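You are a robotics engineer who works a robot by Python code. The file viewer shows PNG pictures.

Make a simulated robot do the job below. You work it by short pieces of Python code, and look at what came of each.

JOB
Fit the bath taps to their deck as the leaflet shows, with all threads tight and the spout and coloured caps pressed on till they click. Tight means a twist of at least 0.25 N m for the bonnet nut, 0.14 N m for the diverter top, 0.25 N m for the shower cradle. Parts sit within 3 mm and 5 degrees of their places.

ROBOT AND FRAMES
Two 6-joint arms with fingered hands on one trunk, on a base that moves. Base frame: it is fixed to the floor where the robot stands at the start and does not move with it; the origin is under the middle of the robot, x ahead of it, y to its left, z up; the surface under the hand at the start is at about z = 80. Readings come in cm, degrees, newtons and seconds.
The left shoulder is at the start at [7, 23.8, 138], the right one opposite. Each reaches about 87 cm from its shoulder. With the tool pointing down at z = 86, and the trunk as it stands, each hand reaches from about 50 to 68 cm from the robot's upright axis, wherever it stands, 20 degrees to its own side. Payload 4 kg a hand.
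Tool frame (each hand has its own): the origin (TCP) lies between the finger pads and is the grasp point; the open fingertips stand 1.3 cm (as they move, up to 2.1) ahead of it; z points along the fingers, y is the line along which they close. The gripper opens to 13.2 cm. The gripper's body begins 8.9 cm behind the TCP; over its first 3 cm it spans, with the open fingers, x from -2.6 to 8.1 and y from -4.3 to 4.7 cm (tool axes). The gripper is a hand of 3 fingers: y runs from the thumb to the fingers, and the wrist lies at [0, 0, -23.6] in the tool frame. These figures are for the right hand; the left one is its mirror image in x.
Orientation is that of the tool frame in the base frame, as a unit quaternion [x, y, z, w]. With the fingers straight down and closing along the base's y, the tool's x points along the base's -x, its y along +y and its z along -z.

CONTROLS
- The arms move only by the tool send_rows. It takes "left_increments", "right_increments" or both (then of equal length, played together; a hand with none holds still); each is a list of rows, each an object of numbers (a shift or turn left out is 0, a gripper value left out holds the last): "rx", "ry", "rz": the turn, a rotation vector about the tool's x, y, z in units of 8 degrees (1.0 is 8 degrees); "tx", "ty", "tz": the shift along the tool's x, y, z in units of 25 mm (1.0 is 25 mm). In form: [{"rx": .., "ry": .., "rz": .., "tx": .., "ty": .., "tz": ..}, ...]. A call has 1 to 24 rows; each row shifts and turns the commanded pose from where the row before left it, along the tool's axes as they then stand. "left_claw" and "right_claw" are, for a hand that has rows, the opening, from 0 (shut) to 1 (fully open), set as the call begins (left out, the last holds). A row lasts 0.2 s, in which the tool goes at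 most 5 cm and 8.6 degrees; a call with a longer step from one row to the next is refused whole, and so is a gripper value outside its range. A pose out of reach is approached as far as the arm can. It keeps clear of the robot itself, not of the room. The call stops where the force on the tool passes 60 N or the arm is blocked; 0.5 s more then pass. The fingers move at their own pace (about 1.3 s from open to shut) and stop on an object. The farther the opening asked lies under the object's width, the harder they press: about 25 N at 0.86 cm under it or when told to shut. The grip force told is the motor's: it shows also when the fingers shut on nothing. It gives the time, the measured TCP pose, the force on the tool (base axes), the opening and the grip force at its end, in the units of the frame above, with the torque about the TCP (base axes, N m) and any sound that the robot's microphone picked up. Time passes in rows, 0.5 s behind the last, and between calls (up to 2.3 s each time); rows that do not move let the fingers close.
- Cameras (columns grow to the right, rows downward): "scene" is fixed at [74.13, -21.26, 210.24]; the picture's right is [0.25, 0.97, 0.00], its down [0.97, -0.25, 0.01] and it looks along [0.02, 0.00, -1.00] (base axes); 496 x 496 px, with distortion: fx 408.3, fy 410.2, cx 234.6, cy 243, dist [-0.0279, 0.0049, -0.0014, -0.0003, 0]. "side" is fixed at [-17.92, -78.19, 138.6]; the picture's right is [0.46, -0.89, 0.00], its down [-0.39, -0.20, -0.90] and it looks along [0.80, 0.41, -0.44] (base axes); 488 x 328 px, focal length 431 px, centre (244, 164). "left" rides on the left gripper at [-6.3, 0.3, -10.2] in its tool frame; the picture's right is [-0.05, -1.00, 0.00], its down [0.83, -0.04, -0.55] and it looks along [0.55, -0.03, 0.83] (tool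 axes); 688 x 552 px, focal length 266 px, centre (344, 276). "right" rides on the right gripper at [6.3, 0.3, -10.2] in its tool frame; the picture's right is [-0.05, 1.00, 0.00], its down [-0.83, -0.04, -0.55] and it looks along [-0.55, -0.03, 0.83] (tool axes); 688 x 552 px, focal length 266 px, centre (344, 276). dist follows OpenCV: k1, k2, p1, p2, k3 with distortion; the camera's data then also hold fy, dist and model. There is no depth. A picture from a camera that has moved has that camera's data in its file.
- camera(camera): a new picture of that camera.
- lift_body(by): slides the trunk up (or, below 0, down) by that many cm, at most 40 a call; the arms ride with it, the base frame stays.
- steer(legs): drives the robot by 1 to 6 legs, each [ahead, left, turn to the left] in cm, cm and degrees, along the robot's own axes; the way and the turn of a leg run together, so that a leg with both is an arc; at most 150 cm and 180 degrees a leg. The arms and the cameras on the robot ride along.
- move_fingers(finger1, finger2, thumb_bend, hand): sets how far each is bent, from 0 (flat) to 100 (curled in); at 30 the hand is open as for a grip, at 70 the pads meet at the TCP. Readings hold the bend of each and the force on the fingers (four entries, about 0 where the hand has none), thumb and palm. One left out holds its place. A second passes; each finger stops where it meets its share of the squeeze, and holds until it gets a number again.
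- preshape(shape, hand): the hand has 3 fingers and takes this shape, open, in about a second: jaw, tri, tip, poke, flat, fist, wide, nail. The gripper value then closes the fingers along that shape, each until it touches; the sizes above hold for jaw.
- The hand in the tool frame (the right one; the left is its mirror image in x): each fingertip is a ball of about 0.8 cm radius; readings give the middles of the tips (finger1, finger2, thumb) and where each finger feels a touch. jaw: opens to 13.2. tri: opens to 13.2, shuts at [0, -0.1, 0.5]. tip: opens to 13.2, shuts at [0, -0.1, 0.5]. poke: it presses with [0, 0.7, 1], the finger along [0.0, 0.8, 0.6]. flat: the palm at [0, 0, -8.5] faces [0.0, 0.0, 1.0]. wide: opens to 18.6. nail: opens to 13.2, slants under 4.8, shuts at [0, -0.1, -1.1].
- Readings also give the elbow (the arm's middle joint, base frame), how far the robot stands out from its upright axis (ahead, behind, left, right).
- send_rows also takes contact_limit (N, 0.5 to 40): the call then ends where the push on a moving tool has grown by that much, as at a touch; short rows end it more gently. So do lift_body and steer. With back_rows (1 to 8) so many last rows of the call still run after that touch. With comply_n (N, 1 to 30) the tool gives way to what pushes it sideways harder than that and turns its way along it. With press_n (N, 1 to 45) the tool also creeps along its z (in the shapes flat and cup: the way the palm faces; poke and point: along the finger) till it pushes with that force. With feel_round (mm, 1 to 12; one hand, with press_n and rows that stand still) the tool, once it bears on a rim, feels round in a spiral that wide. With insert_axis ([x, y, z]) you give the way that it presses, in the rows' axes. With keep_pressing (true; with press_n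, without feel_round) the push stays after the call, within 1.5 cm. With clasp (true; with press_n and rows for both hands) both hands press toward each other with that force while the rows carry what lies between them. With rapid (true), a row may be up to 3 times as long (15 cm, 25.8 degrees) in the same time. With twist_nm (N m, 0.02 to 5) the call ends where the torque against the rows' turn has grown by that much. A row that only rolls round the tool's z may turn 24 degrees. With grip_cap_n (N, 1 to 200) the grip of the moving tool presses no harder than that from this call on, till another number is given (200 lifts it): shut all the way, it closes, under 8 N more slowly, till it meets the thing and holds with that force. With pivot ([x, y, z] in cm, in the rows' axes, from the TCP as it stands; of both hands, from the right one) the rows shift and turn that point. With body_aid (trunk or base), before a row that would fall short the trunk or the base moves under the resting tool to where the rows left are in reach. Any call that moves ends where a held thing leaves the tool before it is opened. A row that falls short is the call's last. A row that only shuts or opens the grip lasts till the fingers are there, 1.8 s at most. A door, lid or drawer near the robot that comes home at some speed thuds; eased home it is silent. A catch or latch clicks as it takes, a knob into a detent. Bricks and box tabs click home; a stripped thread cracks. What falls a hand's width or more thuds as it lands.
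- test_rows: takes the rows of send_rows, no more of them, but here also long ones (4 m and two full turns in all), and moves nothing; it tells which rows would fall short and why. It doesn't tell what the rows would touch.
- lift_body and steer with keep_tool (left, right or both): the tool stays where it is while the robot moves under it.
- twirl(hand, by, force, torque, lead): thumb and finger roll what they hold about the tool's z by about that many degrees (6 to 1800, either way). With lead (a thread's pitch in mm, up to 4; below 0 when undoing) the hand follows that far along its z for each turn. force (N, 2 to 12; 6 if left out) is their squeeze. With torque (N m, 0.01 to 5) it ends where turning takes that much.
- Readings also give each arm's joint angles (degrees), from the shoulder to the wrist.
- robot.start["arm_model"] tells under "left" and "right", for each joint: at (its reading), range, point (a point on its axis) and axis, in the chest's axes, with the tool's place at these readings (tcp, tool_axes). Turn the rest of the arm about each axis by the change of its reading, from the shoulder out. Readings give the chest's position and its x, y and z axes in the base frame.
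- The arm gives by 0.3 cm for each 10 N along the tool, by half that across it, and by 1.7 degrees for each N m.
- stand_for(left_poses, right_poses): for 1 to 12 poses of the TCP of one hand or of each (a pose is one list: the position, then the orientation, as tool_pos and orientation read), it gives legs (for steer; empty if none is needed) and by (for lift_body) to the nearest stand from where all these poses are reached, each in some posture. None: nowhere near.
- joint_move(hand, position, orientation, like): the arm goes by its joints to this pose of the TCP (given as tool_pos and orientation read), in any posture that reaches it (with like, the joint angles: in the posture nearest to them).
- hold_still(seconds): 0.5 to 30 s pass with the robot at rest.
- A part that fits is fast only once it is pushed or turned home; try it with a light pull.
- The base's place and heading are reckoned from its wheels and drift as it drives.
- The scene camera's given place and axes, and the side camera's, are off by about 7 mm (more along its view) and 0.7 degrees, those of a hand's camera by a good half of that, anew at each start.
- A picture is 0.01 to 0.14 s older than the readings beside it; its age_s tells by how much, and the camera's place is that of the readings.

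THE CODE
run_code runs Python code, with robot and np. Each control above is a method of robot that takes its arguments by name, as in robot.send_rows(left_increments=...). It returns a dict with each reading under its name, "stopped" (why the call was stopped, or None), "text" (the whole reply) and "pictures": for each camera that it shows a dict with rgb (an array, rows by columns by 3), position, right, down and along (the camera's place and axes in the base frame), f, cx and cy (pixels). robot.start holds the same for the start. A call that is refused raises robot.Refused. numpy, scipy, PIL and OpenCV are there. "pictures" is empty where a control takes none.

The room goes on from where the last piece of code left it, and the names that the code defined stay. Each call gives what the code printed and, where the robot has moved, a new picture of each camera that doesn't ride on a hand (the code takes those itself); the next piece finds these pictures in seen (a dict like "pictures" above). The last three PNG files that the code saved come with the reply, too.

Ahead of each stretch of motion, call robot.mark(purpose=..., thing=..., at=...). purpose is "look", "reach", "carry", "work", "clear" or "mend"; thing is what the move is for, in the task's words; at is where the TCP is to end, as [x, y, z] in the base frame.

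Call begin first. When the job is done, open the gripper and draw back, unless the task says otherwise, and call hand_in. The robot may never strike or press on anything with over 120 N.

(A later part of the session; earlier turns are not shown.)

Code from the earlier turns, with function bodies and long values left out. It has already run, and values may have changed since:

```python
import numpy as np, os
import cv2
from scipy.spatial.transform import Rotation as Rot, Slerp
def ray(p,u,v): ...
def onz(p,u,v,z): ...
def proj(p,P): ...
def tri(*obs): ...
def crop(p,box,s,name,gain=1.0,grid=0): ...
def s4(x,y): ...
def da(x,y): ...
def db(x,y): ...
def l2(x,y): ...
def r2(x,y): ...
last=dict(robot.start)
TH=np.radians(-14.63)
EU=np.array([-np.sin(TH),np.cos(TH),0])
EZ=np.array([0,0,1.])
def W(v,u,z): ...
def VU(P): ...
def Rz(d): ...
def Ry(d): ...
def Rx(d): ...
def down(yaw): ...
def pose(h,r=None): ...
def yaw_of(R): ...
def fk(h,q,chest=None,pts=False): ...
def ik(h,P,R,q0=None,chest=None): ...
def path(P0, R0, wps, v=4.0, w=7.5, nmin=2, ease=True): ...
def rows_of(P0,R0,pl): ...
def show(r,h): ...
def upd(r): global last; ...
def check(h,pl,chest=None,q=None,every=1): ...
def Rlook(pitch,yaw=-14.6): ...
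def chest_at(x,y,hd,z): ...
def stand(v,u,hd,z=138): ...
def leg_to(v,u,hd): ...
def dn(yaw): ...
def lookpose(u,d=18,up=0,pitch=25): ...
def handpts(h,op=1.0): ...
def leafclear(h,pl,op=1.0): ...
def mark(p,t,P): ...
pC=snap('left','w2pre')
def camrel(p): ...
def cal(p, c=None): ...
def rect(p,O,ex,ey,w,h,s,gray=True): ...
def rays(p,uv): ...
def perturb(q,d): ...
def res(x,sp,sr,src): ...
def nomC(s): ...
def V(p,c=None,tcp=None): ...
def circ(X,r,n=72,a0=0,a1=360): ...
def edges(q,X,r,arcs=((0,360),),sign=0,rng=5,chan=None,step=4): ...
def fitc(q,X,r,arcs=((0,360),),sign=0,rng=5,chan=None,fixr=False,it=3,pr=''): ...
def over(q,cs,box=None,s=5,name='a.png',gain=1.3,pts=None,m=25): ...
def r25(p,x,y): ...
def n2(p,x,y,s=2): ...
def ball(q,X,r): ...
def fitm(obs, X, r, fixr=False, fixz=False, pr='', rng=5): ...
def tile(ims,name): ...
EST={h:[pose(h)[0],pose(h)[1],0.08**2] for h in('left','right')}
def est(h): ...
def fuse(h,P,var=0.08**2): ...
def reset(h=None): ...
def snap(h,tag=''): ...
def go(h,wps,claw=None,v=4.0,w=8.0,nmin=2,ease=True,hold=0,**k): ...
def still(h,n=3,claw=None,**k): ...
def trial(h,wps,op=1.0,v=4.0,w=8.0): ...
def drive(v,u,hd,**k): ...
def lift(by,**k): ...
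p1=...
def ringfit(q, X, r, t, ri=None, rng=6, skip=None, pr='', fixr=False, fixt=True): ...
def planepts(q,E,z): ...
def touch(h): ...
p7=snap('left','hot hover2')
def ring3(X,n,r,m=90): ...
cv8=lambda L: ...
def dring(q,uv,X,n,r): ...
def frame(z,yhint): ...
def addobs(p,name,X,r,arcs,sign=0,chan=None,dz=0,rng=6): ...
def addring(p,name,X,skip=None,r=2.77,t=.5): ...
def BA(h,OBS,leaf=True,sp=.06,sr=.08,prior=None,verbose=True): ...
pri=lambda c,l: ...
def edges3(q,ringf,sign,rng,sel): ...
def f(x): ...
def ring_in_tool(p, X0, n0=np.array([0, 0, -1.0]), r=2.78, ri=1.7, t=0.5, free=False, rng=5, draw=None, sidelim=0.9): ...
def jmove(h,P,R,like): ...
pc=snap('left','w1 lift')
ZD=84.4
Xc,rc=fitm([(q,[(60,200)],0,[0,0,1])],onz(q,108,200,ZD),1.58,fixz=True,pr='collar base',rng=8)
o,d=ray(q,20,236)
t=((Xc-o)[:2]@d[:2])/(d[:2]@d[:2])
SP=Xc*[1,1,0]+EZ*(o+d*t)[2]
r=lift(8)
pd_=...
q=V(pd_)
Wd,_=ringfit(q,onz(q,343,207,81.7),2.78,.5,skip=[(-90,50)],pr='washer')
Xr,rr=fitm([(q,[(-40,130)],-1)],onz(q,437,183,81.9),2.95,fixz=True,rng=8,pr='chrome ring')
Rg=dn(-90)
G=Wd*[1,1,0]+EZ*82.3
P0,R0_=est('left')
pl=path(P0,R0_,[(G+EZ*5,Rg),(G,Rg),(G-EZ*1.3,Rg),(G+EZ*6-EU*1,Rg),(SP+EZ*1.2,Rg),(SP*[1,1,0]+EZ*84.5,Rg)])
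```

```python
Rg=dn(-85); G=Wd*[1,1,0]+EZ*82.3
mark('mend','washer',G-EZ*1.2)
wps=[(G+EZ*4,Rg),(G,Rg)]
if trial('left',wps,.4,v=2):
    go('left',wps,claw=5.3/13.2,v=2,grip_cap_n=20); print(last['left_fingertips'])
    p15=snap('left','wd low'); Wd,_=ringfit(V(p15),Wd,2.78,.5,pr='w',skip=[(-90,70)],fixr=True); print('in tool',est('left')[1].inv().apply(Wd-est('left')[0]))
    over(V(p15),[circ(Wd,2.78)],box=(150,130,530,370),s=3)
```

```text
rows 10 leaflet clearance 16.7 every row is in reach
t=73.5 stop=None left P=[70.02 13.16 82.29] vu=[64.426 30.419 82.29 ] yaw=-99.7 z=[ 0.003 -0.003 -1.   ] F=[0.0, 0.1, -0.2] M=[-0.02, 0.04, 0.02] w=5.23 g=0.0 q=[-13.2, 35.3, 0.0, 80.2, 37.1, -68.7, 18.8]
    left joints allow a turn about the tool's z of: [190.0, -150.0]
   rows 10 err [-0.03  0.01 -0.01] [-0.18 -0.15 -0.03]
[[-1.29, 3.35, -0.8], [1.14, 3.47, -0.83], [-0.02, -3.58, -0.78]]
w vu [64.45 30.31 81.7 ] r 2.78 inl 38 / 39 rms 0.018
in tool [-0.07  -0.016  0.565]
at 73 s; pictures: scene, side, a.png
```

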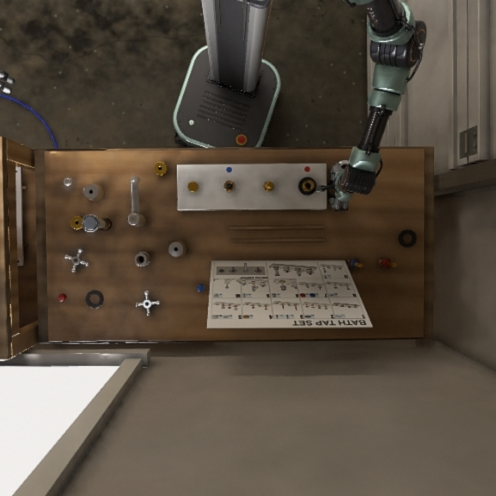

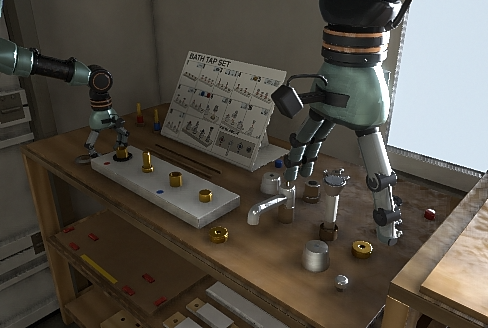

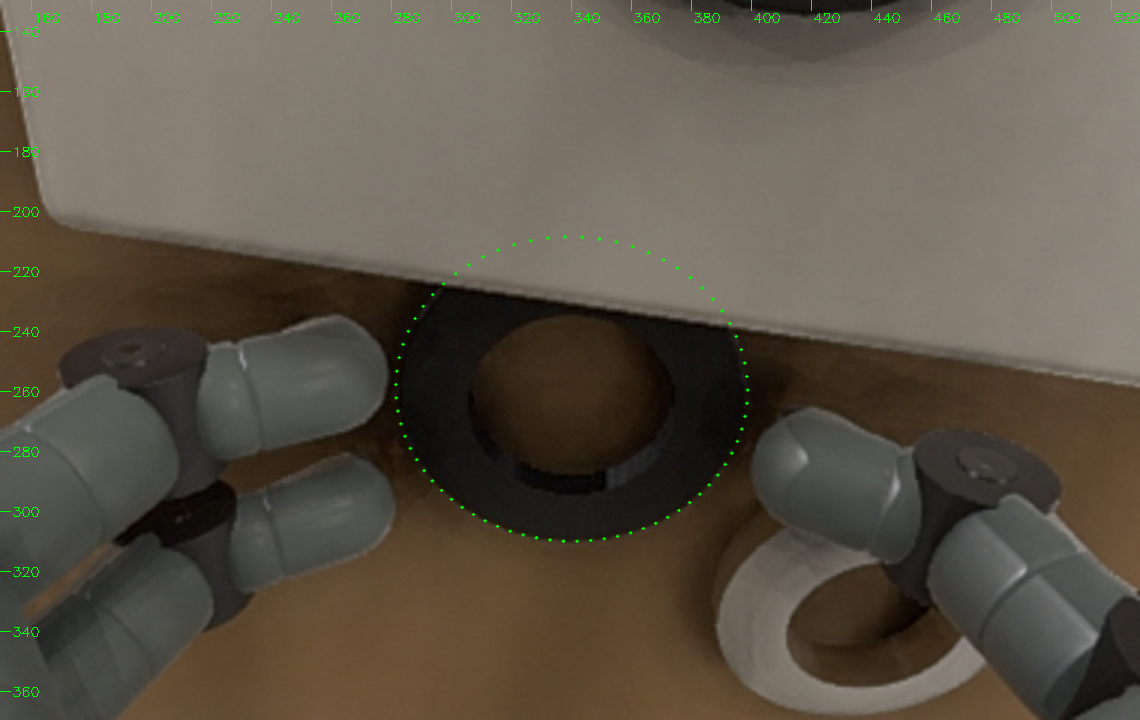

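```python
def shift_px(pa,pb,box):
    a=cv2.cvtColor(pa['rgb'],cv2.COLOR_RGB2GRAY).astype(np.float32)[box[1]:box[3],box[0]:box[2]]; b=cv2.cvtColor(pb['rgb'],cv2.COLOR_RGB2GRAY).astype(np.float32)[box[1]:box[3],box[0]:box[2]]
    return cv2.findTransformECC(a,b,np.eye(2,3,dtype=np.float32),cv2.MOTION_TRANSLATION,(3,100,1e-6),None,3)[1][:,2]
G=Wd*[1,1,0]+EZ*80.7
go('left',[(G,Rg)],v=.4,contact_limit=18); print(last['left_fingertips'],last['left_finger forces']); touch('left')
still('left',4,claw=4.2/13.2,grip_cap_n=2.5); touch('left')
pb=snap('left','wd grip')
EST['left'][0]=G.copy()
mark('mend','washer',G+EZ*1.0)
go('left',[(G+EZ*1.0,Rg)],v=.5); print(last['left_fingertips'],last['left_finger forces']); touch('left')
pc=snap('left','wd lift')
r=upd(robot.hold_still(seconds=2.5)); show(r,'left'); print(last['left_fingertips'],last['left_finger forces']); touch('left')
pe=snap('left','wd lift2')
print(shift_px(pb,pc,(305,280,375,325)),shift_px(pc,pe,(305,280,375,335)))
tile([crop(p,(260,220,420,340),4,None,1.8,20) for p in(pb,pc,pe)],'a.png')
```

```text
t=74.7 stop=None left P=[70.02 13.24 81.3 ] vu=[64.406 30.496 81.3  ] yaw=-99.7 z=[ 0.007  0.011 -1.   ] F=[0.6, 2.3, 14.3] M=[-0.04, 0.02, 0.0] w=5.18 g=0.1 q=[-11.8, 33.5, 0.0, 77.3, 35.0, -67.6, 17.4]
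    left joints allow a turn about the tool's z of: [190.0, -150.0]
   rows 5 err [0.   0.19 0.6 ] [ 0.62 -0.38 -0.03]
[[-1.29, 3.35, -0.8], [1.14, 3.47, -0.83], [-0.03, -3.59, -0.88]] [3.3, 2.9, 0.0, 0.0, 6.8, 0.0]
    ['left_touch: [[-1.5, 3.11, 0.05], [0.78, 3.16, 0.1], [-0.46, -3.14, -0.07]]']
t=75.7 stop=None left P=[70.07 13.12 81.15] vu=[64.484 30.393 81.15 ] yaw=-99.7 z=[ 0.012  0.007 -1.   ] F=[1.0, 2.1, 10.8] M=[-0.02, -0.11, 0.05] w=5.09 g=2.8 q=[-11.8, 33.4, 0.0, 77.3, 35.0, -67.3, 17.5]
    left joints allow a turn about the tool's z of: [190.0, -150.0]
   tips [[-1.13, 3.31, -0.87], [1.17, 3.35, -0.92], [0.02, -3.38, -0.95]] ff [4.0, 3.0, 0.1, 0.0, 3.5, 0.0]
    ['left_touch: [[-1.42, 3.03, 0.04], [0.9, 2.96, 0.06], [-0.31, -2.91, -0.13]]']
t=77.1 stop=None left P=[69.81 13.14 81.68] vu=[64.228 30.346 81.68 ] yaw=-99.7 z=[-0.007 -0.004 -1.   ] F=[0.8, -0.2, 0.6] M=[0.02, 0.05, -0.02] w=5.1 g=2.2 q=[-12.5, 34.6, 0.0, 78.6, 37.2, -68.3, 17.6]
    left joints allow a turn about the tool's z of: [190.0, -150.0]
   rows 4 err [-0.21  0.09 -0.02] [-0.21  0.42 -0.03]
[[-1.13, 3.31, -0.87], [1.23, 3.25, -0.75], [0.0, -3.33, -1.04]] [0.2, 0.5, 0.0, 0.1, 0.7, 0.1]
    ['left_touch: [-, [1.0, 2.69, -0.5], [0.09, -2.61, -0.58]]']
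t=79.6 stop=None left P=[69.82 13.14 81.67] vu=[64.237 30.349 81.67 ] yaw=-99.7 z=[-0.006 -0.002 -1.   ] F=[0.6, 0.3, -0.5] M=[0.02, 0.01, -0.01] w=5.1 g=2.6 q=[-12.5, 34.6, 0.0, 78.5, 37.2, -68.3, 17.6]
[[-1.13, 3.31, -0.87], [1.23, 3.25, -0.75], [0.0, -3.33, -1.04]] [0.3, 0.6, 0.1, 0.0, 0.7, 0.0]
    ['left_touch: [-, [1.05, 2.68, -0.47], [0.06, -2.58, -0.61]]']
[-0.046 -1.503] [-0.031 -0.002]
at 80 s; pictures: scene, side, a.png
```

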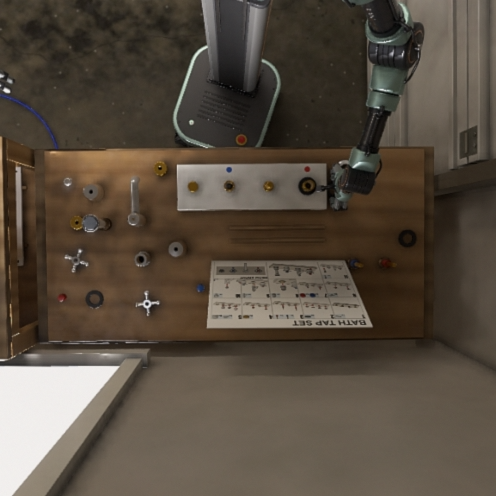

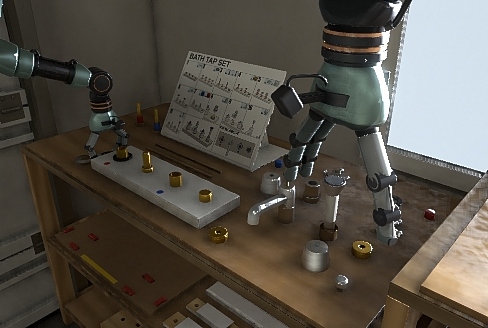

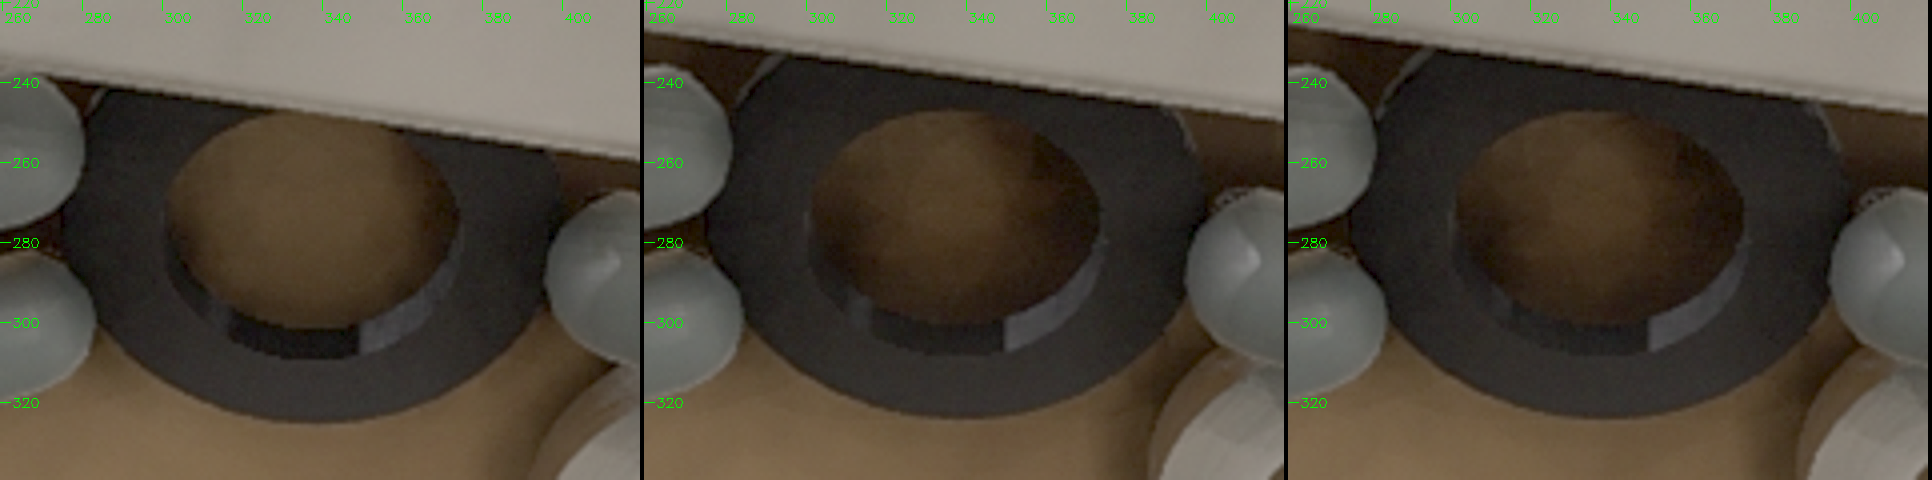

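```python
tile([crop(p1,(40,130,160,270),6,None,1.6,10),crop(pC,(150,140,270,240),6,None,1.6,10)],'a.png')
```

```text
at 80 s; pictures: a.png
```

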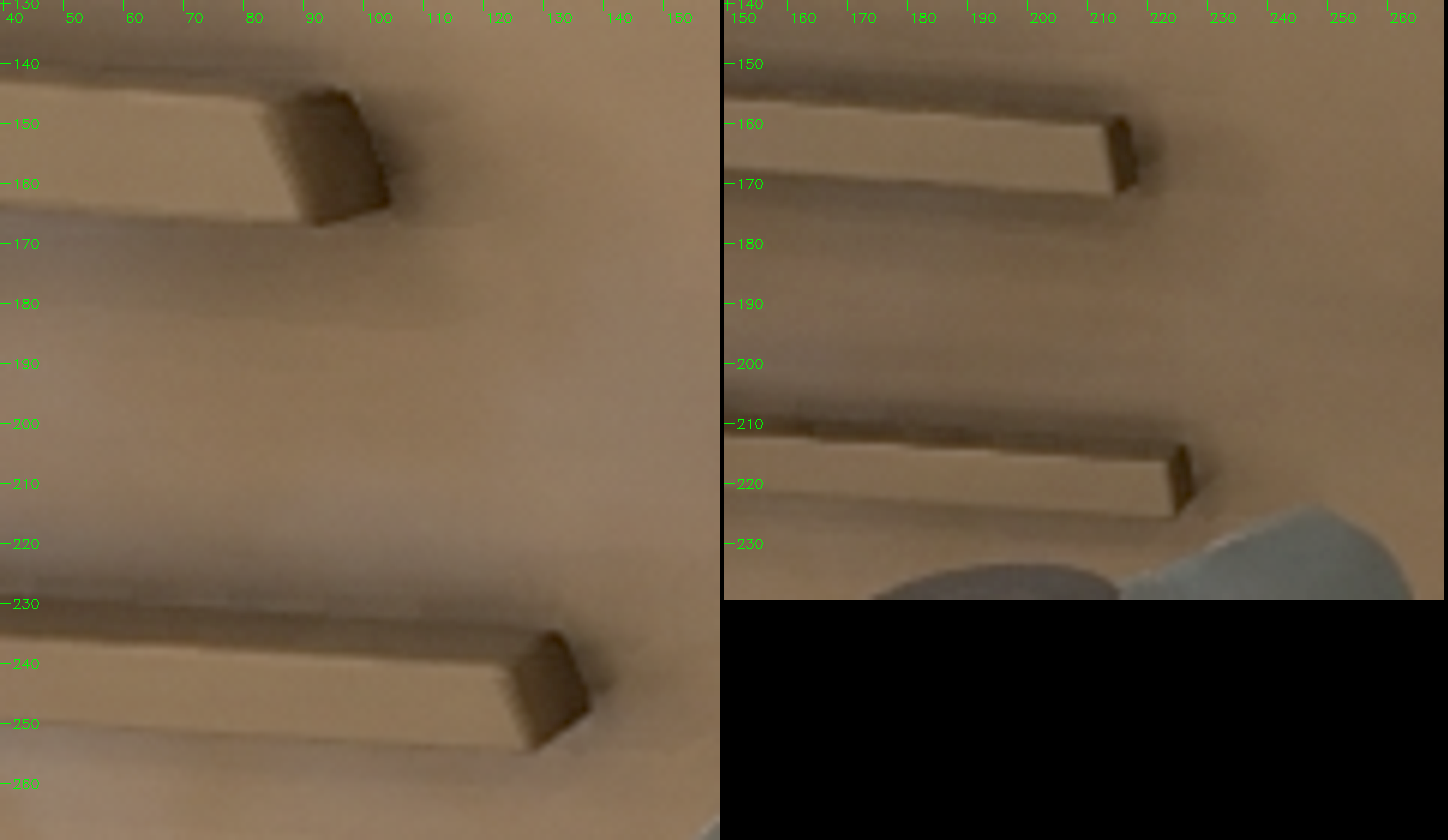

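```python
a_=lambda x,y:(V(p1),40+x/6-.5,130+y/6-.5); b_=lambda x,y:(V(pC),150+(x-724)/6-.5,140+y/6-.5)
for nm,o in dict(r1n=[a_(268,103),b_(1104,126)],r1f=[a_(308,226),b_(1116,196)],r2n=[a_(505,663),b_(1168,461)],r2f=[a_(531,752),b_(1174,517)],r1b=[a_(392,207),b_(1139,184)],r2b=[a_(593,710),b_(1196,492)]).items():
    X,e=tri(*o); print(nm,VU(X),e,'| on table',VU(onz(*o[0],81.2)).round(2),'| z 81.9',VU(onz(*o[0],81.9)).round(2))
```

```text
r1n [75.839 27.336 81.717] [0.02, 0.02] | on table [75.92 26.89 81.2 ] | z 81.9 [75.79 27.5  81.9 ]
r1f [76.568 27.38  81.863] [0.02, 0.02] | on table [76.71 26.8  81.2 ] | z 81.9 [76.54 27.42 81.9 ]
r2n [79.877 27.281 81.672] [0.02, 0.02] | on table [80.11 26.87 81.2 ] | z 81.9 [79.73 27.48 81.9 ]
r2f [80.628 27.25  81.748] [0.01, 0.01] | on table [80.95 26.76 81.2 ] | z 81.9 [80.52 27.38 81.9 ]
r1b [76.604 27.324 81.059] [0.02, 0.02] | on table [76.55 27.44 81.2 ] | z 81.9 [76.38 28.02 81.9 ]
r2b [80.592 27.289 81.027] [0.01, 0.01] | on table [80.51 27.43 81.2 ] | z 81.9 [80.11 28.01 81.9 ]
at 80 s; pictures: none, as the robot has not moved
```

```python
Rg=dn(-90); P0,R0_=est('left')
G=W(78.15,25.0,82.6)
mark('mend','washer',G)
wps=[(W(66,30.8,82.7),dn(-87)),(W(73.5,30.8,82.8),Rg),(W(77.3,28.2,82.8),Rg),(G,Rg)]
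if trial('left',wps,.4,v=2):
    go('left',wps,v=2); print(last['left_fingertips'],last['left_finger forces']); touch('left')
    pf=snap('left','wd rails'); Xt_,nt_=ring_in_tool(pf,[0,0,-.45],free=True)
    q=V(pf); rl=[np.array([W(v_,u_,81.95) for u_ in np.arange(18,27.5,.3)]) for v_ in(75.8,76.55,79.75,80.55)]
    tile([over(q,rl,box=(250,150,430,340),s=4,name=None,gain=1.8),crop(pe,(250,150,430,340),4,None,1.8,20)],'a.png')
```

```text
rows 10 leaflet clearance 3.4 every row is in reach
t=82.2 stop=None left P=[81.81  4.48 82.64] vu=[78.026 24.998 82.64 ] yaw=-104.4 z=[ 0.001 -0.002 -1.   ] F=[-0.5, -0.3, -0.1] M=[-0.01, 0.02, 0.05] w=5.06 g=2.9 q=[19.2, 24.4, 0.0, 48.3, 24.5, -70.6, 3.2]
    left joints allow a turn about the tool's z of: [170.0, -170.0]
   rows 10 err [-0.12  0.03  0.04] [-0.09 -0.07  0.25]
[[-1.13, 3.31, -0.87], [1.16, 3.27, -0.95], [0.08, -3.28, -1.06]] [0.4, 0.6, 0.0, 0.0, 0.8, 0.0]
    ['left_touch: [-, [1.02, 2.68, -0.61], [0.11, -2.53, -0.64]]']
ring in tool [-0.01 -0.12 -0.59] [-0.013 -0.081 -0.997] inl 0.64
at 82 s; pictures: scene, side, a.png
```

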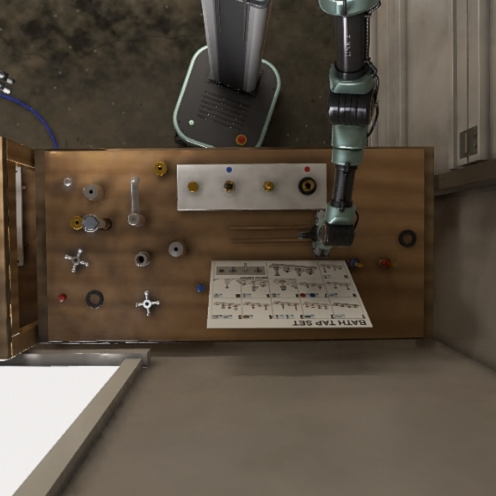

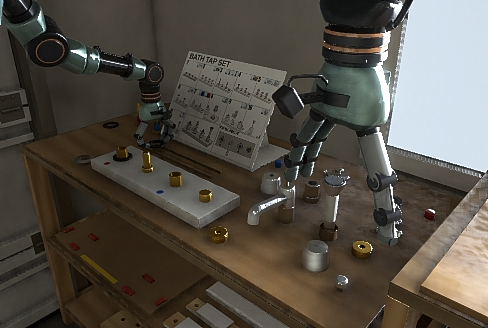

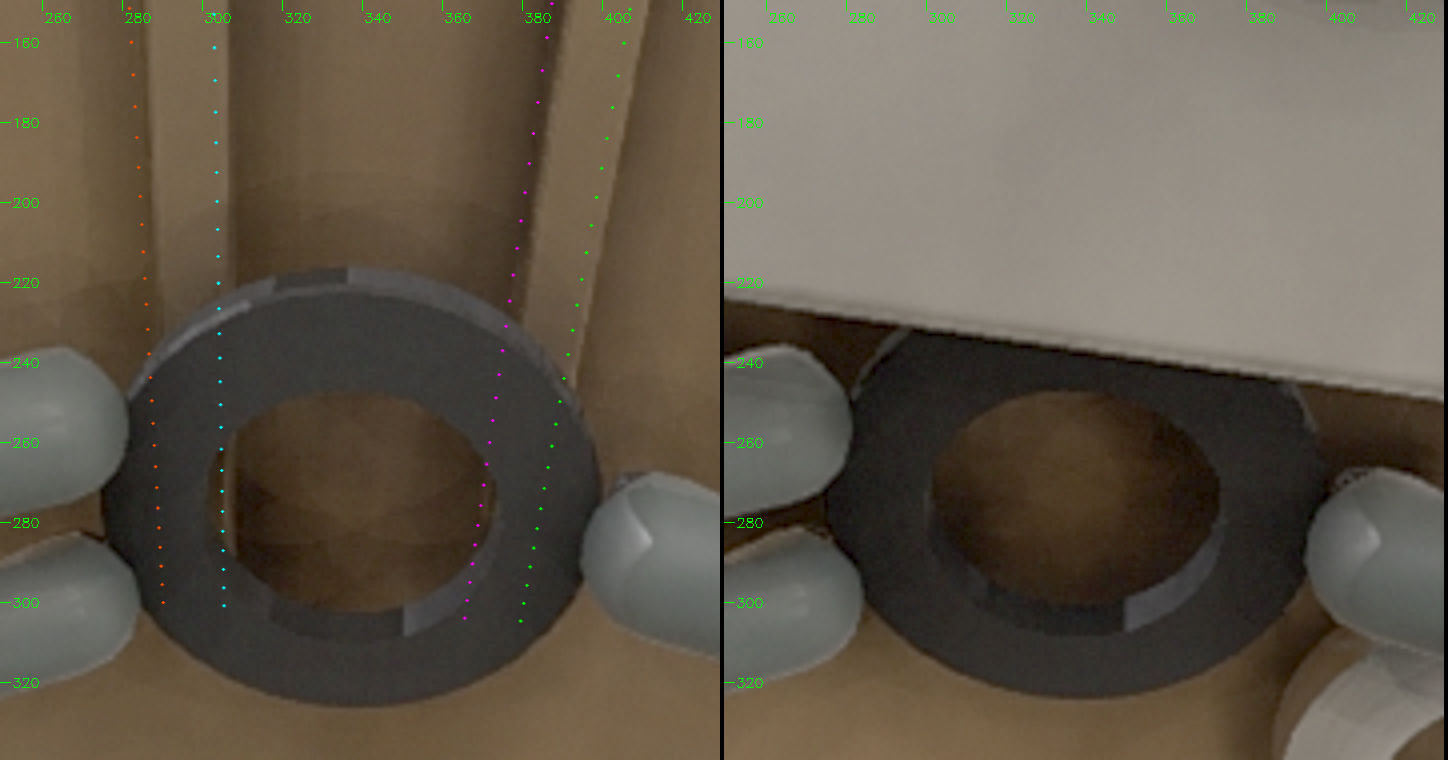

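```python
G=W(78.0,25.0,81.25)
go('left',[(G+EZ*.7,Rg),(G,Rg)],v=.3,contact_limit=12); print(last['left_fingertips'],last['left_finger forces']); touch('left')
pg=snap('left','wd seated'); Xt_,nt_=ring_in_tool(pg,[0,0,-1.0],free=False,draw='a.png')
```

```text
t=83.7 stop=None left P=[81.84  4.57 81.38] vu=[78.032 25.093 81.38 ] yaw=-104.9 z=[ 0.003 -0.    -1.   ] F=[-0.8, -0.8, 3.2] M=[0.01, 0.0, 0.02] w=5.04 g=2.9 q=[21.3, 23.7, 0.0, 42.8, 23.9, -67.4, 1.0]
    left joints allow a turn about the tool's z of: [170.0, -170.0]
   rows 6 err [0.05 0.08 0.13] [-0.02 -0.16 -0.23]
[[-1.13, 3.31, -0.87], [1.16, 3.27, -0.95], [0.08, -3.28, -1.06]] [0.7, 1.0, 0.0, 0.0, 2.9, 0.0]
    ['left_touch: [[-0.84, 2.6, -0.89], [1.0, 2.63, -0.9], [0.14, -2.57, -1.08]]']
ring in tool [-0.2   0.01 -1.34] [ 0.  0. -1.] inl 0.71
at 84 s; pictures: scene, side, a.png
```

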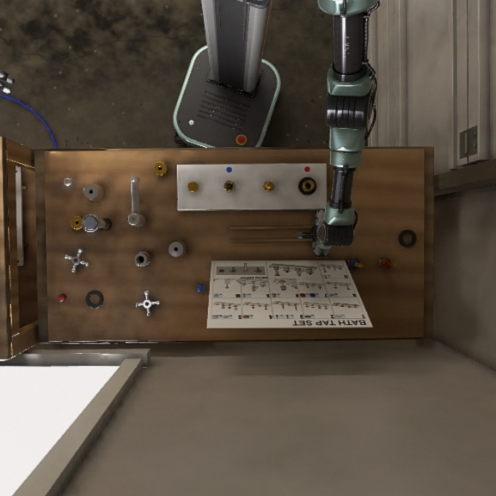

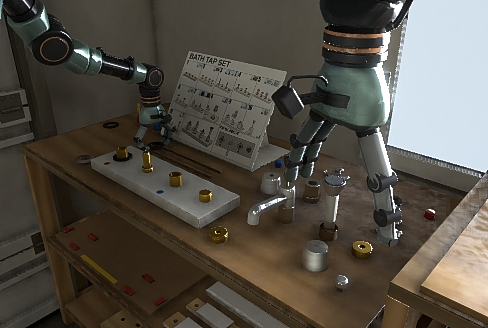

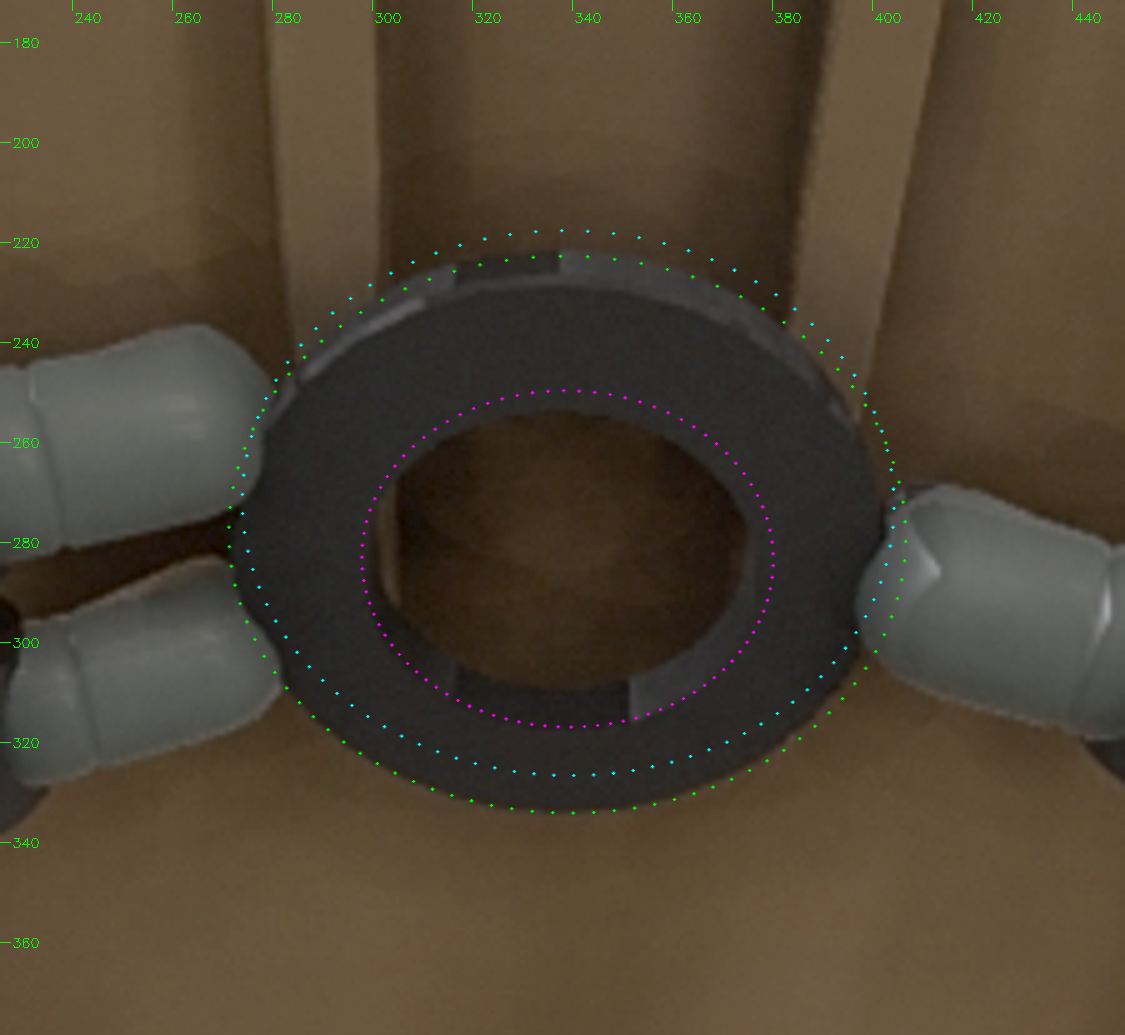

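```python
P0,R0_=est('left'); EST['left'][0]=W(78.0,25.0,81.25)
mark('carry','washer',SP*[1,1,0]+EZ*84.2)
G=SP*[1,1,0]+EZ*90.6
wps=[(W(77.6,24.5,84.5),Rg),(W(71,17,90.5),Rg),(G,Rg)]
if trial('left',wps,.4,v=2.5):
    go('left',wps,v=2.5,claw=4.2/13.2,grip_cap_n=6); print(last['left_fingertips'],last['left_finger forces']); touch('left')
    ph=snap('left','sp hover'); Xt_,_=ring_in_tool(ph,[0,0,-1.1],rng=3)
    over(V(ph),[circ(SP,1.0),circ(SP*[1,1,0]+EZ*ZD,1.58)],box=(230,140,450,350),s=5,gain=1.5)
```

```text
rows 12 leaflet clearance 3.6 every row is in reach
t=86.7 stop=None left P=[63.91 -6.38 90.57] vu=[63.449  9.969 90.57 ] yaw=-104.4 z=[-0.004  0.005 -1.   ] F=[0.0, 0.3, -0.2] M=[-0.01, 0.0, 0.0] w=5.03 g=6.2 q=[-5.8, 7.7, 0.0, 102.0, 7.8, -96.3, 21.7]
    left joints allow a turn about the tool's z of: [190.0, -150.0]
   rows 12 err [ 0.09  0.24 -0.03] [0.27 0.21 0.25]
[[-1.18, 3.23, -0.88], [1.16, 3.27, -0.95], [-0.02, -3.28, -1.02]] [1.6, 2.5, 0.0, 0.0, 3.9, 0.0]
    ['left_touch: [[-0.88, 2.63, -0.88], [0.97, 2.73, -0.86], [0.11, -2.61, -1.04]]']
ring in tool [ 0.2   0.11 -0.77] [ 0.  0. -1.] inl 0.75
at 87 s; pictures: scene, side, a.png
```

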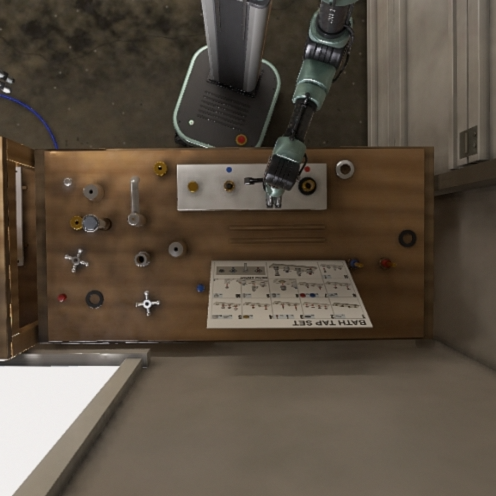

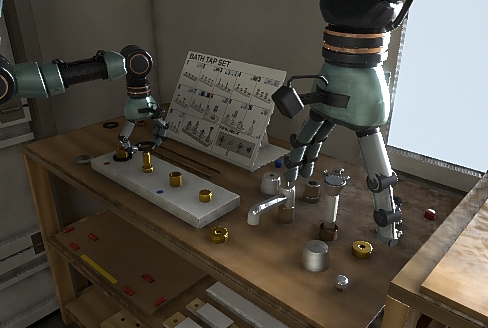

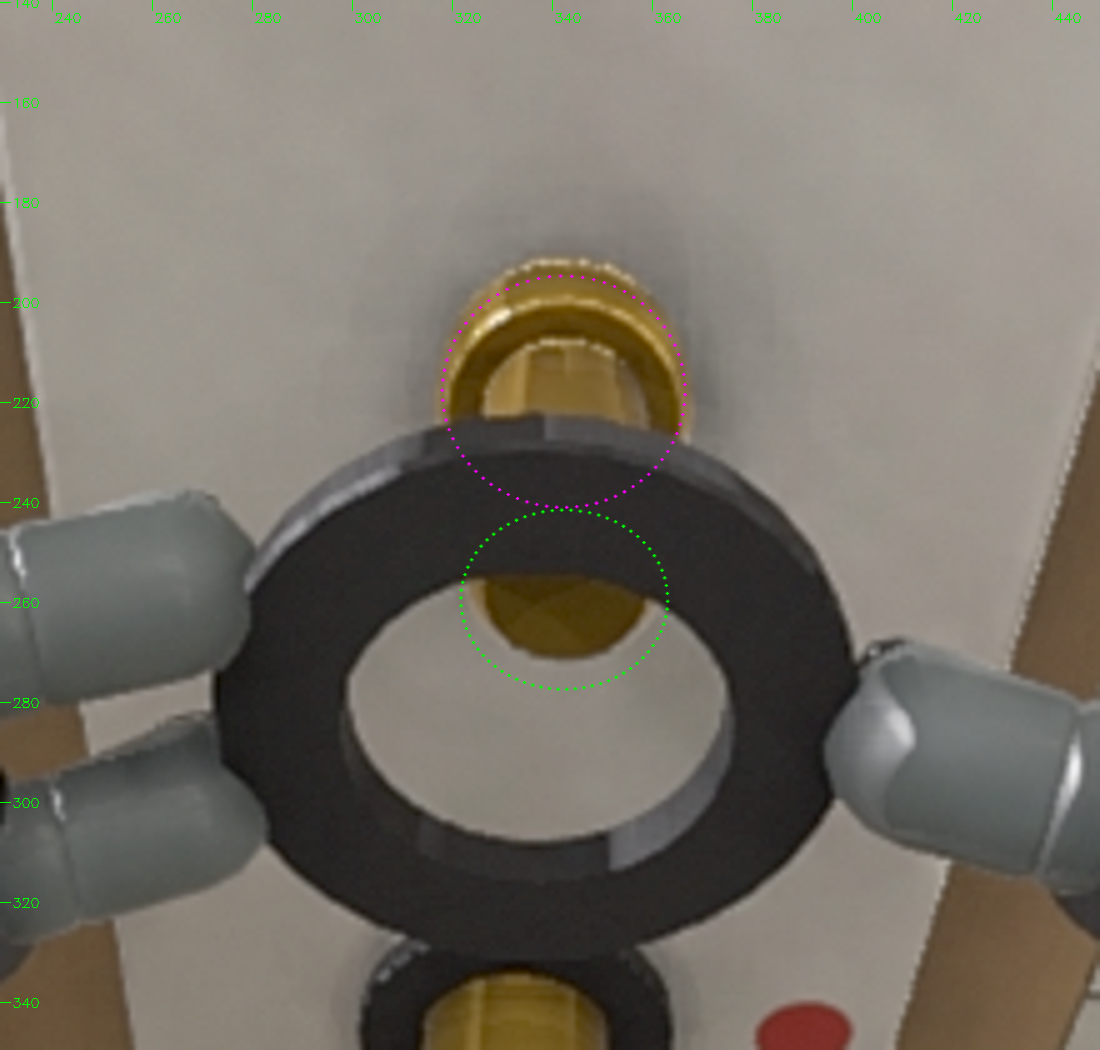

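```python
q=V(ph)
Xc,rc=fitm([(q,[(-170,-10)],0,[0,0,1])],SP*[1,1,0]+EZ*ZD-EU*.2,1.6,fixz=True,pr='collar base',rng=3)
for z in(89.6,89.9,90.2): fitm([(q,[(10,170)],0,[0,0,1])],SP*[1,1,0]+EZ*z-EU*.2,.85,fixz=True,pr='top',rng=4)
A=Xc-Rg.apply([0,.11,0]); A[2]=0
go('left',[(A+EZ*88,Rg),(A+EZ*84.05,Rg)],v=.8,contact_limit=3); touch('left')
pi_=snap('left','sp down'); crop(pi_,(230,170,450,380),4.5,'a.png',1.6,20)
```

```text
collar base vu [63.42  9.59 84.4 ] r 1.587 inl 40 / 40 rms 0.019
top vu [63.42  9.64 89.6 ] r 0.817 inl 40 / 40 rms 0.007
top vu [63.43  9.47 89.9 ] r 0.796 inl 40 / 40 rms 0.006
top vu [63.44  9.3  90.2 ] r 0.774 inl 40 / 40 rms 0.006
t=90.1 stop=stopped in row 10 (left hand): the force on the tool changed by as much as was asked; the commanded pose now lies on the row's line, as far along as the tool got left P=[63.52 -6.97 84.38] vu=[63.221  9.3   84.38 ] yaw=-105.0 z=[-0.001 -0.006 -1.   ] F=[0.1, 0.6, 0.1] M=[-0.01, 0.02, -0.03] w=5.01 g=6.0 q=[-5.3, 5.4, 0.0, 90.3, 5.7, -84.8, 19.6]
    left joints allow a turn about the tool's z of: [190.0, -150.0] | stopped in row 10 (left hand): the force on the tool changed by as much as was asked; the commanded pose now lies on the row's line, as far along as the tool got
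   rows 10 err [-0.16 -0.26  0.33] [-0.32  0.04 -0.32]
    ['left_touch: [[-0.91, 2.63, -0.81], [1.02, 2.72, -0.82], [0.11, -2.66, -1.01]]']
at 90 s; pictures: scene, side, a.png
```

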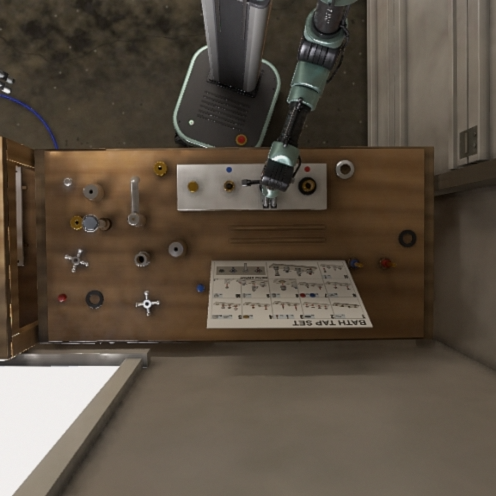

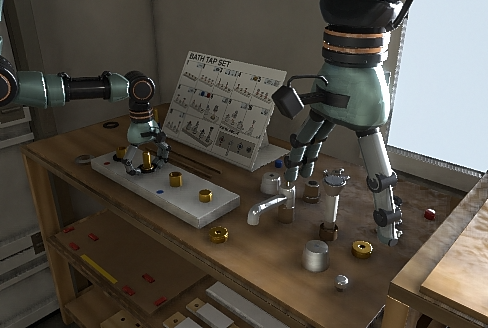

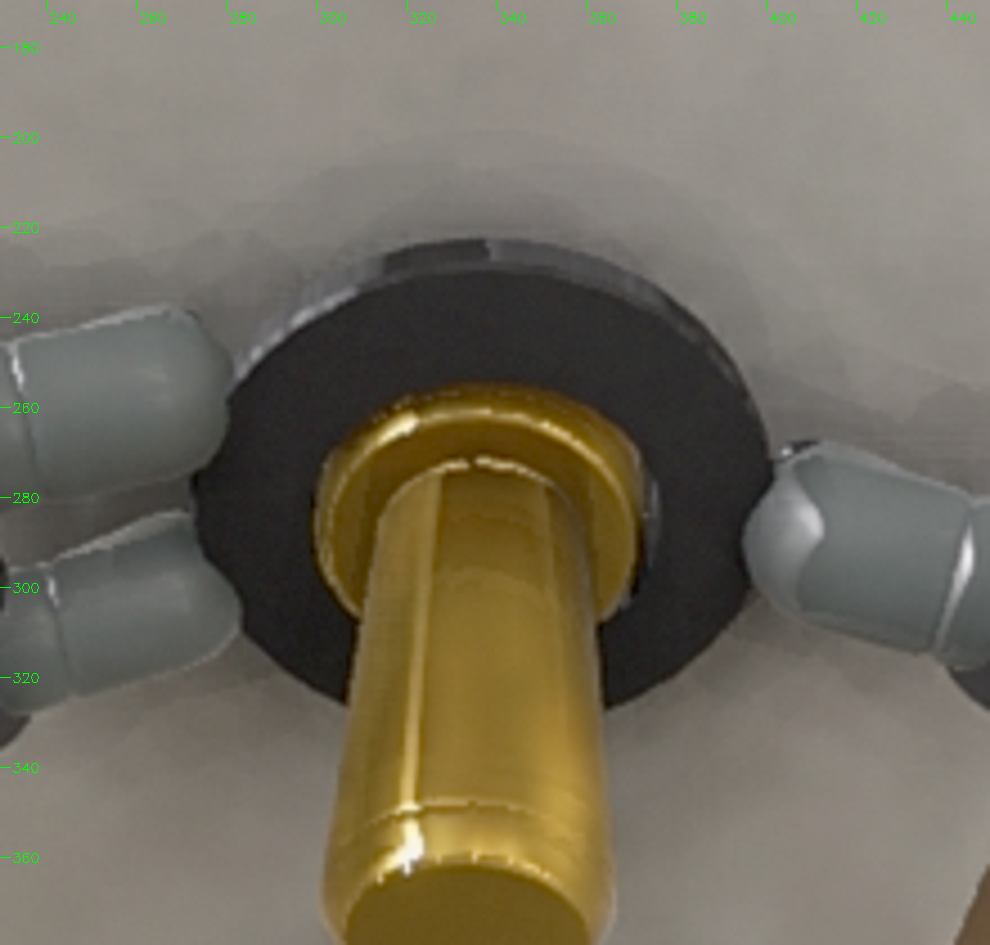

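```python
RC_={h:pose(h)[1] for h in('left','right')}   # estimate of the commanded orientation
def go(h,wps,claw=None,v=4.0,w=8.0,nmin=2,ease=True,hold=0,pre=0,test=True,**k):
    P0=est(h)[0]; R0=RC_[h]
    pl=path(P0,R0,wps,v,w,nmin,ease); rows=[{'tz':0.0}]*pre+rows_of(P0,R0,pl)+[{'tz':0.0}]*hold
    if test and np.linalg.norm(np.array(wps[-1][0])-P0)+np.degrees((R0.inv()*wps[-1][1]).magnitude())>4:
        tr=rows if len(rows)<=24 else rows_of(P0,R0,pl[(len(pl)+1)%2::2])
        t=robot.test_rows(**{h+'_increments':tr[:24]})['text'].split('\n')[0]
        if 'every row' not in t: raise RuntimeError(t)
    for i in range(0,len(rows),24):
        a={h+'_increments':rows[i:i+24]}
        if claw is not None and i==0: a[h+'_claw']=float(claw)
        r=upd(robot.send_rows(**a,**k))
        if r['stopped']: break
    P,R=pose(h); T_=np.array(wps[-1][0],float); e=P-T_; RT=wps[-1][1]
    if r['stopped'] or 'press_n' in k or 'comply_n' in k or np.linalg.norm(e)>.4:
        reset(h); RC_[h]=R if (R*RT.inv()).magnitude()>.015 or (r['stopped'] and 'measured one' in r['stopped']) else RT
    else:
        L_=np.linalg.norm(T_-P0)+.2*np.degrees((R0.inv()*RT).magnitude())
        EST[h]=[T_.copy(),R,EST[h][2]+(min(.12,.03+.006*L_))**2]; fuse(h,P)
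        RC_[h]=Slerp([0,1],Rot.concatenate([RT,R]))(.3 if L_>3 else 0.)
    show(r,h); print('   rows',len(rows),'err',VU(e).round(2),np.degrees((R*RT.inv()).as_rotvec()).round(2))
    return r
def show(r,h):
    P,R=pose(h,r)
    print(f"t={r['time']} {h} vu={VU(P).round(2)} yaw={(yaw_of(R)-np.degrees(TH)+270)%360-270:.1f} z={VU(R.apply([0,0,1]))} F={r[h+'_contact_force']} M={r[h+'_moment']} w={r[h+'_gripper_width']} g={r[h+'_finger_force']} q={r[h+'_joint angles']}")
    ex=[l for l in r['text'].split('\n') if not l.startswith(('left_','right_','time:','trunk travel','robot x','stands out','chest ','left joints allow','right joints allow'))]
    if ex: print('   ',' | '.join(ex))
def drive(v,u,hd,**k):
    h0=last['robot x, y, heading'][2]
    r=upd(robot.steer(legs=[leg_to(v,u,hd)],**k)); x,y,h=r['robot x, y, heading']; reset()
    for s_ in RC_: RC_[s_]=pose(s_)[1]
    print('base',VU(np.array([x,y,0]))[:2],round(h-np.degrees(TH),2),r['stopped'],r['chest position'],'L',VU(pose('left')[0]),'R',VU(pose('right')[0])); return r
def chest_z(z): return (np.array(last['chest position'])*[1,1,0]+EZ*z,np.array(last['chest axes']).T)
RC_['left']=Rg
for zc in(120,122,124): print(zc,ik('left',W(80.17,53.8,80.7),Rg,[12,65,0,53,63,-85,-10],chest_z(zc)),ik('left',W(78,25,81.2),Rg,[12,35,0,73,40,-95,10],chest_z(zc)))
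P0=est('left')[0]; mark('clear','washer',P0+EZ*7)
go('left',[(P0+EZ*.3,Rg)],claw=5.8/13.2,pre=1,grip_cap_n=20)
pj=snap('left','sp released'); crop(pj,(230,170,450,380),4,'a.png',1.6,20)
```

```text
120 (array([ 29.702,  59.594,   0.   ,  38.512,  48.497, -87.993, -22.638]), 9.255189865403859e-12) (array([  15.321,   41.944,    0.   ,   91.931,   42.285, -106.819,   21.173]), 3.8236435657443836e-14)
122 (array([ 31.625,  57.641,   0.   ,  34.173,  46.137, -85.29 , -24.687]), 2.7249771822773607e-14) (array([  14.358,   40.466,    0.   ,   90.085,   40.448, -104.487,   19.883]), 2.6660031235517387e-14)
124 (array([ 34.882,  55.569,   0.   ,  28.157,  43.037, -82.027, -27.406]), 7.990544535913254e-12) (array([  13.609,   38.935,    0.   ,   87.997,   38.616, -102.113,   18.541]), 1.9382008715433805e-11)
t=92.0 left vu=[63.13  9.32 84.94] yaw=-90.2 z=[ 0.009 -0.005 -1.   ] F=[-2.9, 0.8, 8.2] M=[-0.05, -0.28, 0.01] w=5.76 g=0.1 q=[-5.7, 5.3, 0.0, 91.6, 5.5, -85.3, 19.8]
   rows 3 err [-0.13 -0.02  0.32] [-0.38 -0.44 -0.16]
at 92 s; pictures: scene, side, a.png
```

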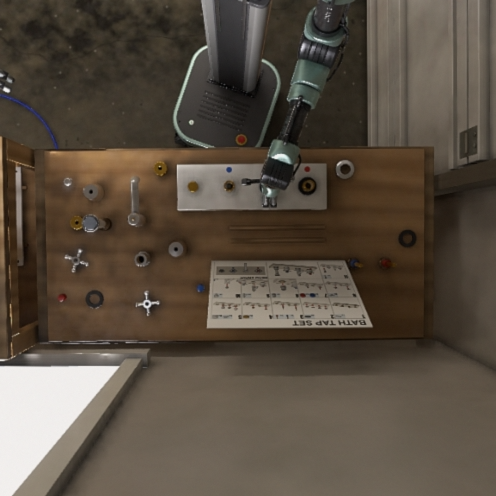

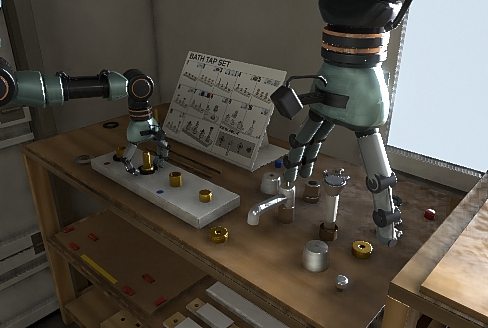

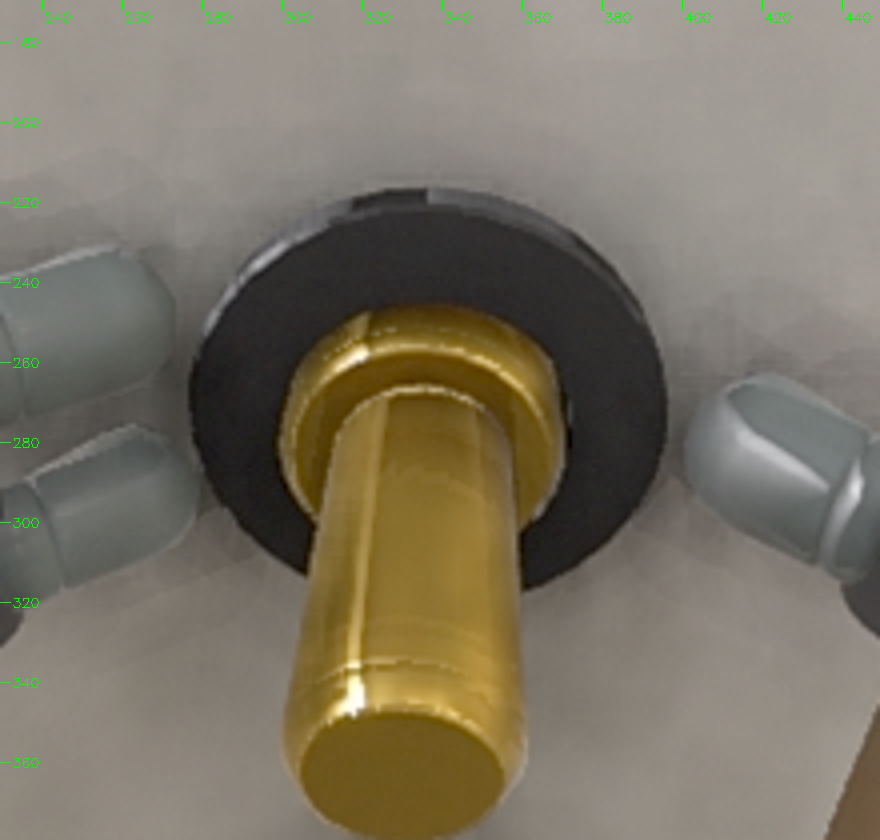

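```python
W3=W(80.17,53.8,81.7); P0=est('left')[0]
mark('reach','washer',W3)
go('left',[(P0+EZ*6.5,Rg),(W(68,20,97),Rg),(W3*[1,1,0]+EZ*106.5,Rg)],claw=5.3/13.2,v=4.5)
lift(-22.8)
p16=snap('left','w3 pre'); W3,_=ringfit(V(p16),W3,2.78,.5,pr='w3')
over(V(p16),[circ(W3,2.78)],box=(0,0,688,552),s=1.6)
```

```text
t=95.4 left vu=[ 80.36  54.15 106.1 ] yaw=-90.2 z=[ 0.001 -0.008 -1.   ] F=[-0.6, 0.0, -1.0] M=[0.03, -0.02, -0.02] w=5.29 g=0.1 q=[32.9, 59.0, 0.0, 34.3, 46.6, -87.2, -25.6]
   rows 14 err [ 0.19  0.35 -0.4 ] [-0.48  0.06 -0.16]
chest [17.0, -7.35, 122.96] None L [80.416 54.126 83.45 ] R [ 39.393 -60.44   91.5  ]
w3 vu [80.1 53.9 81.7] r 2.826 inl 81 / 84 rms 0.013
at 99 s; pictures: scene, side, a.png
```

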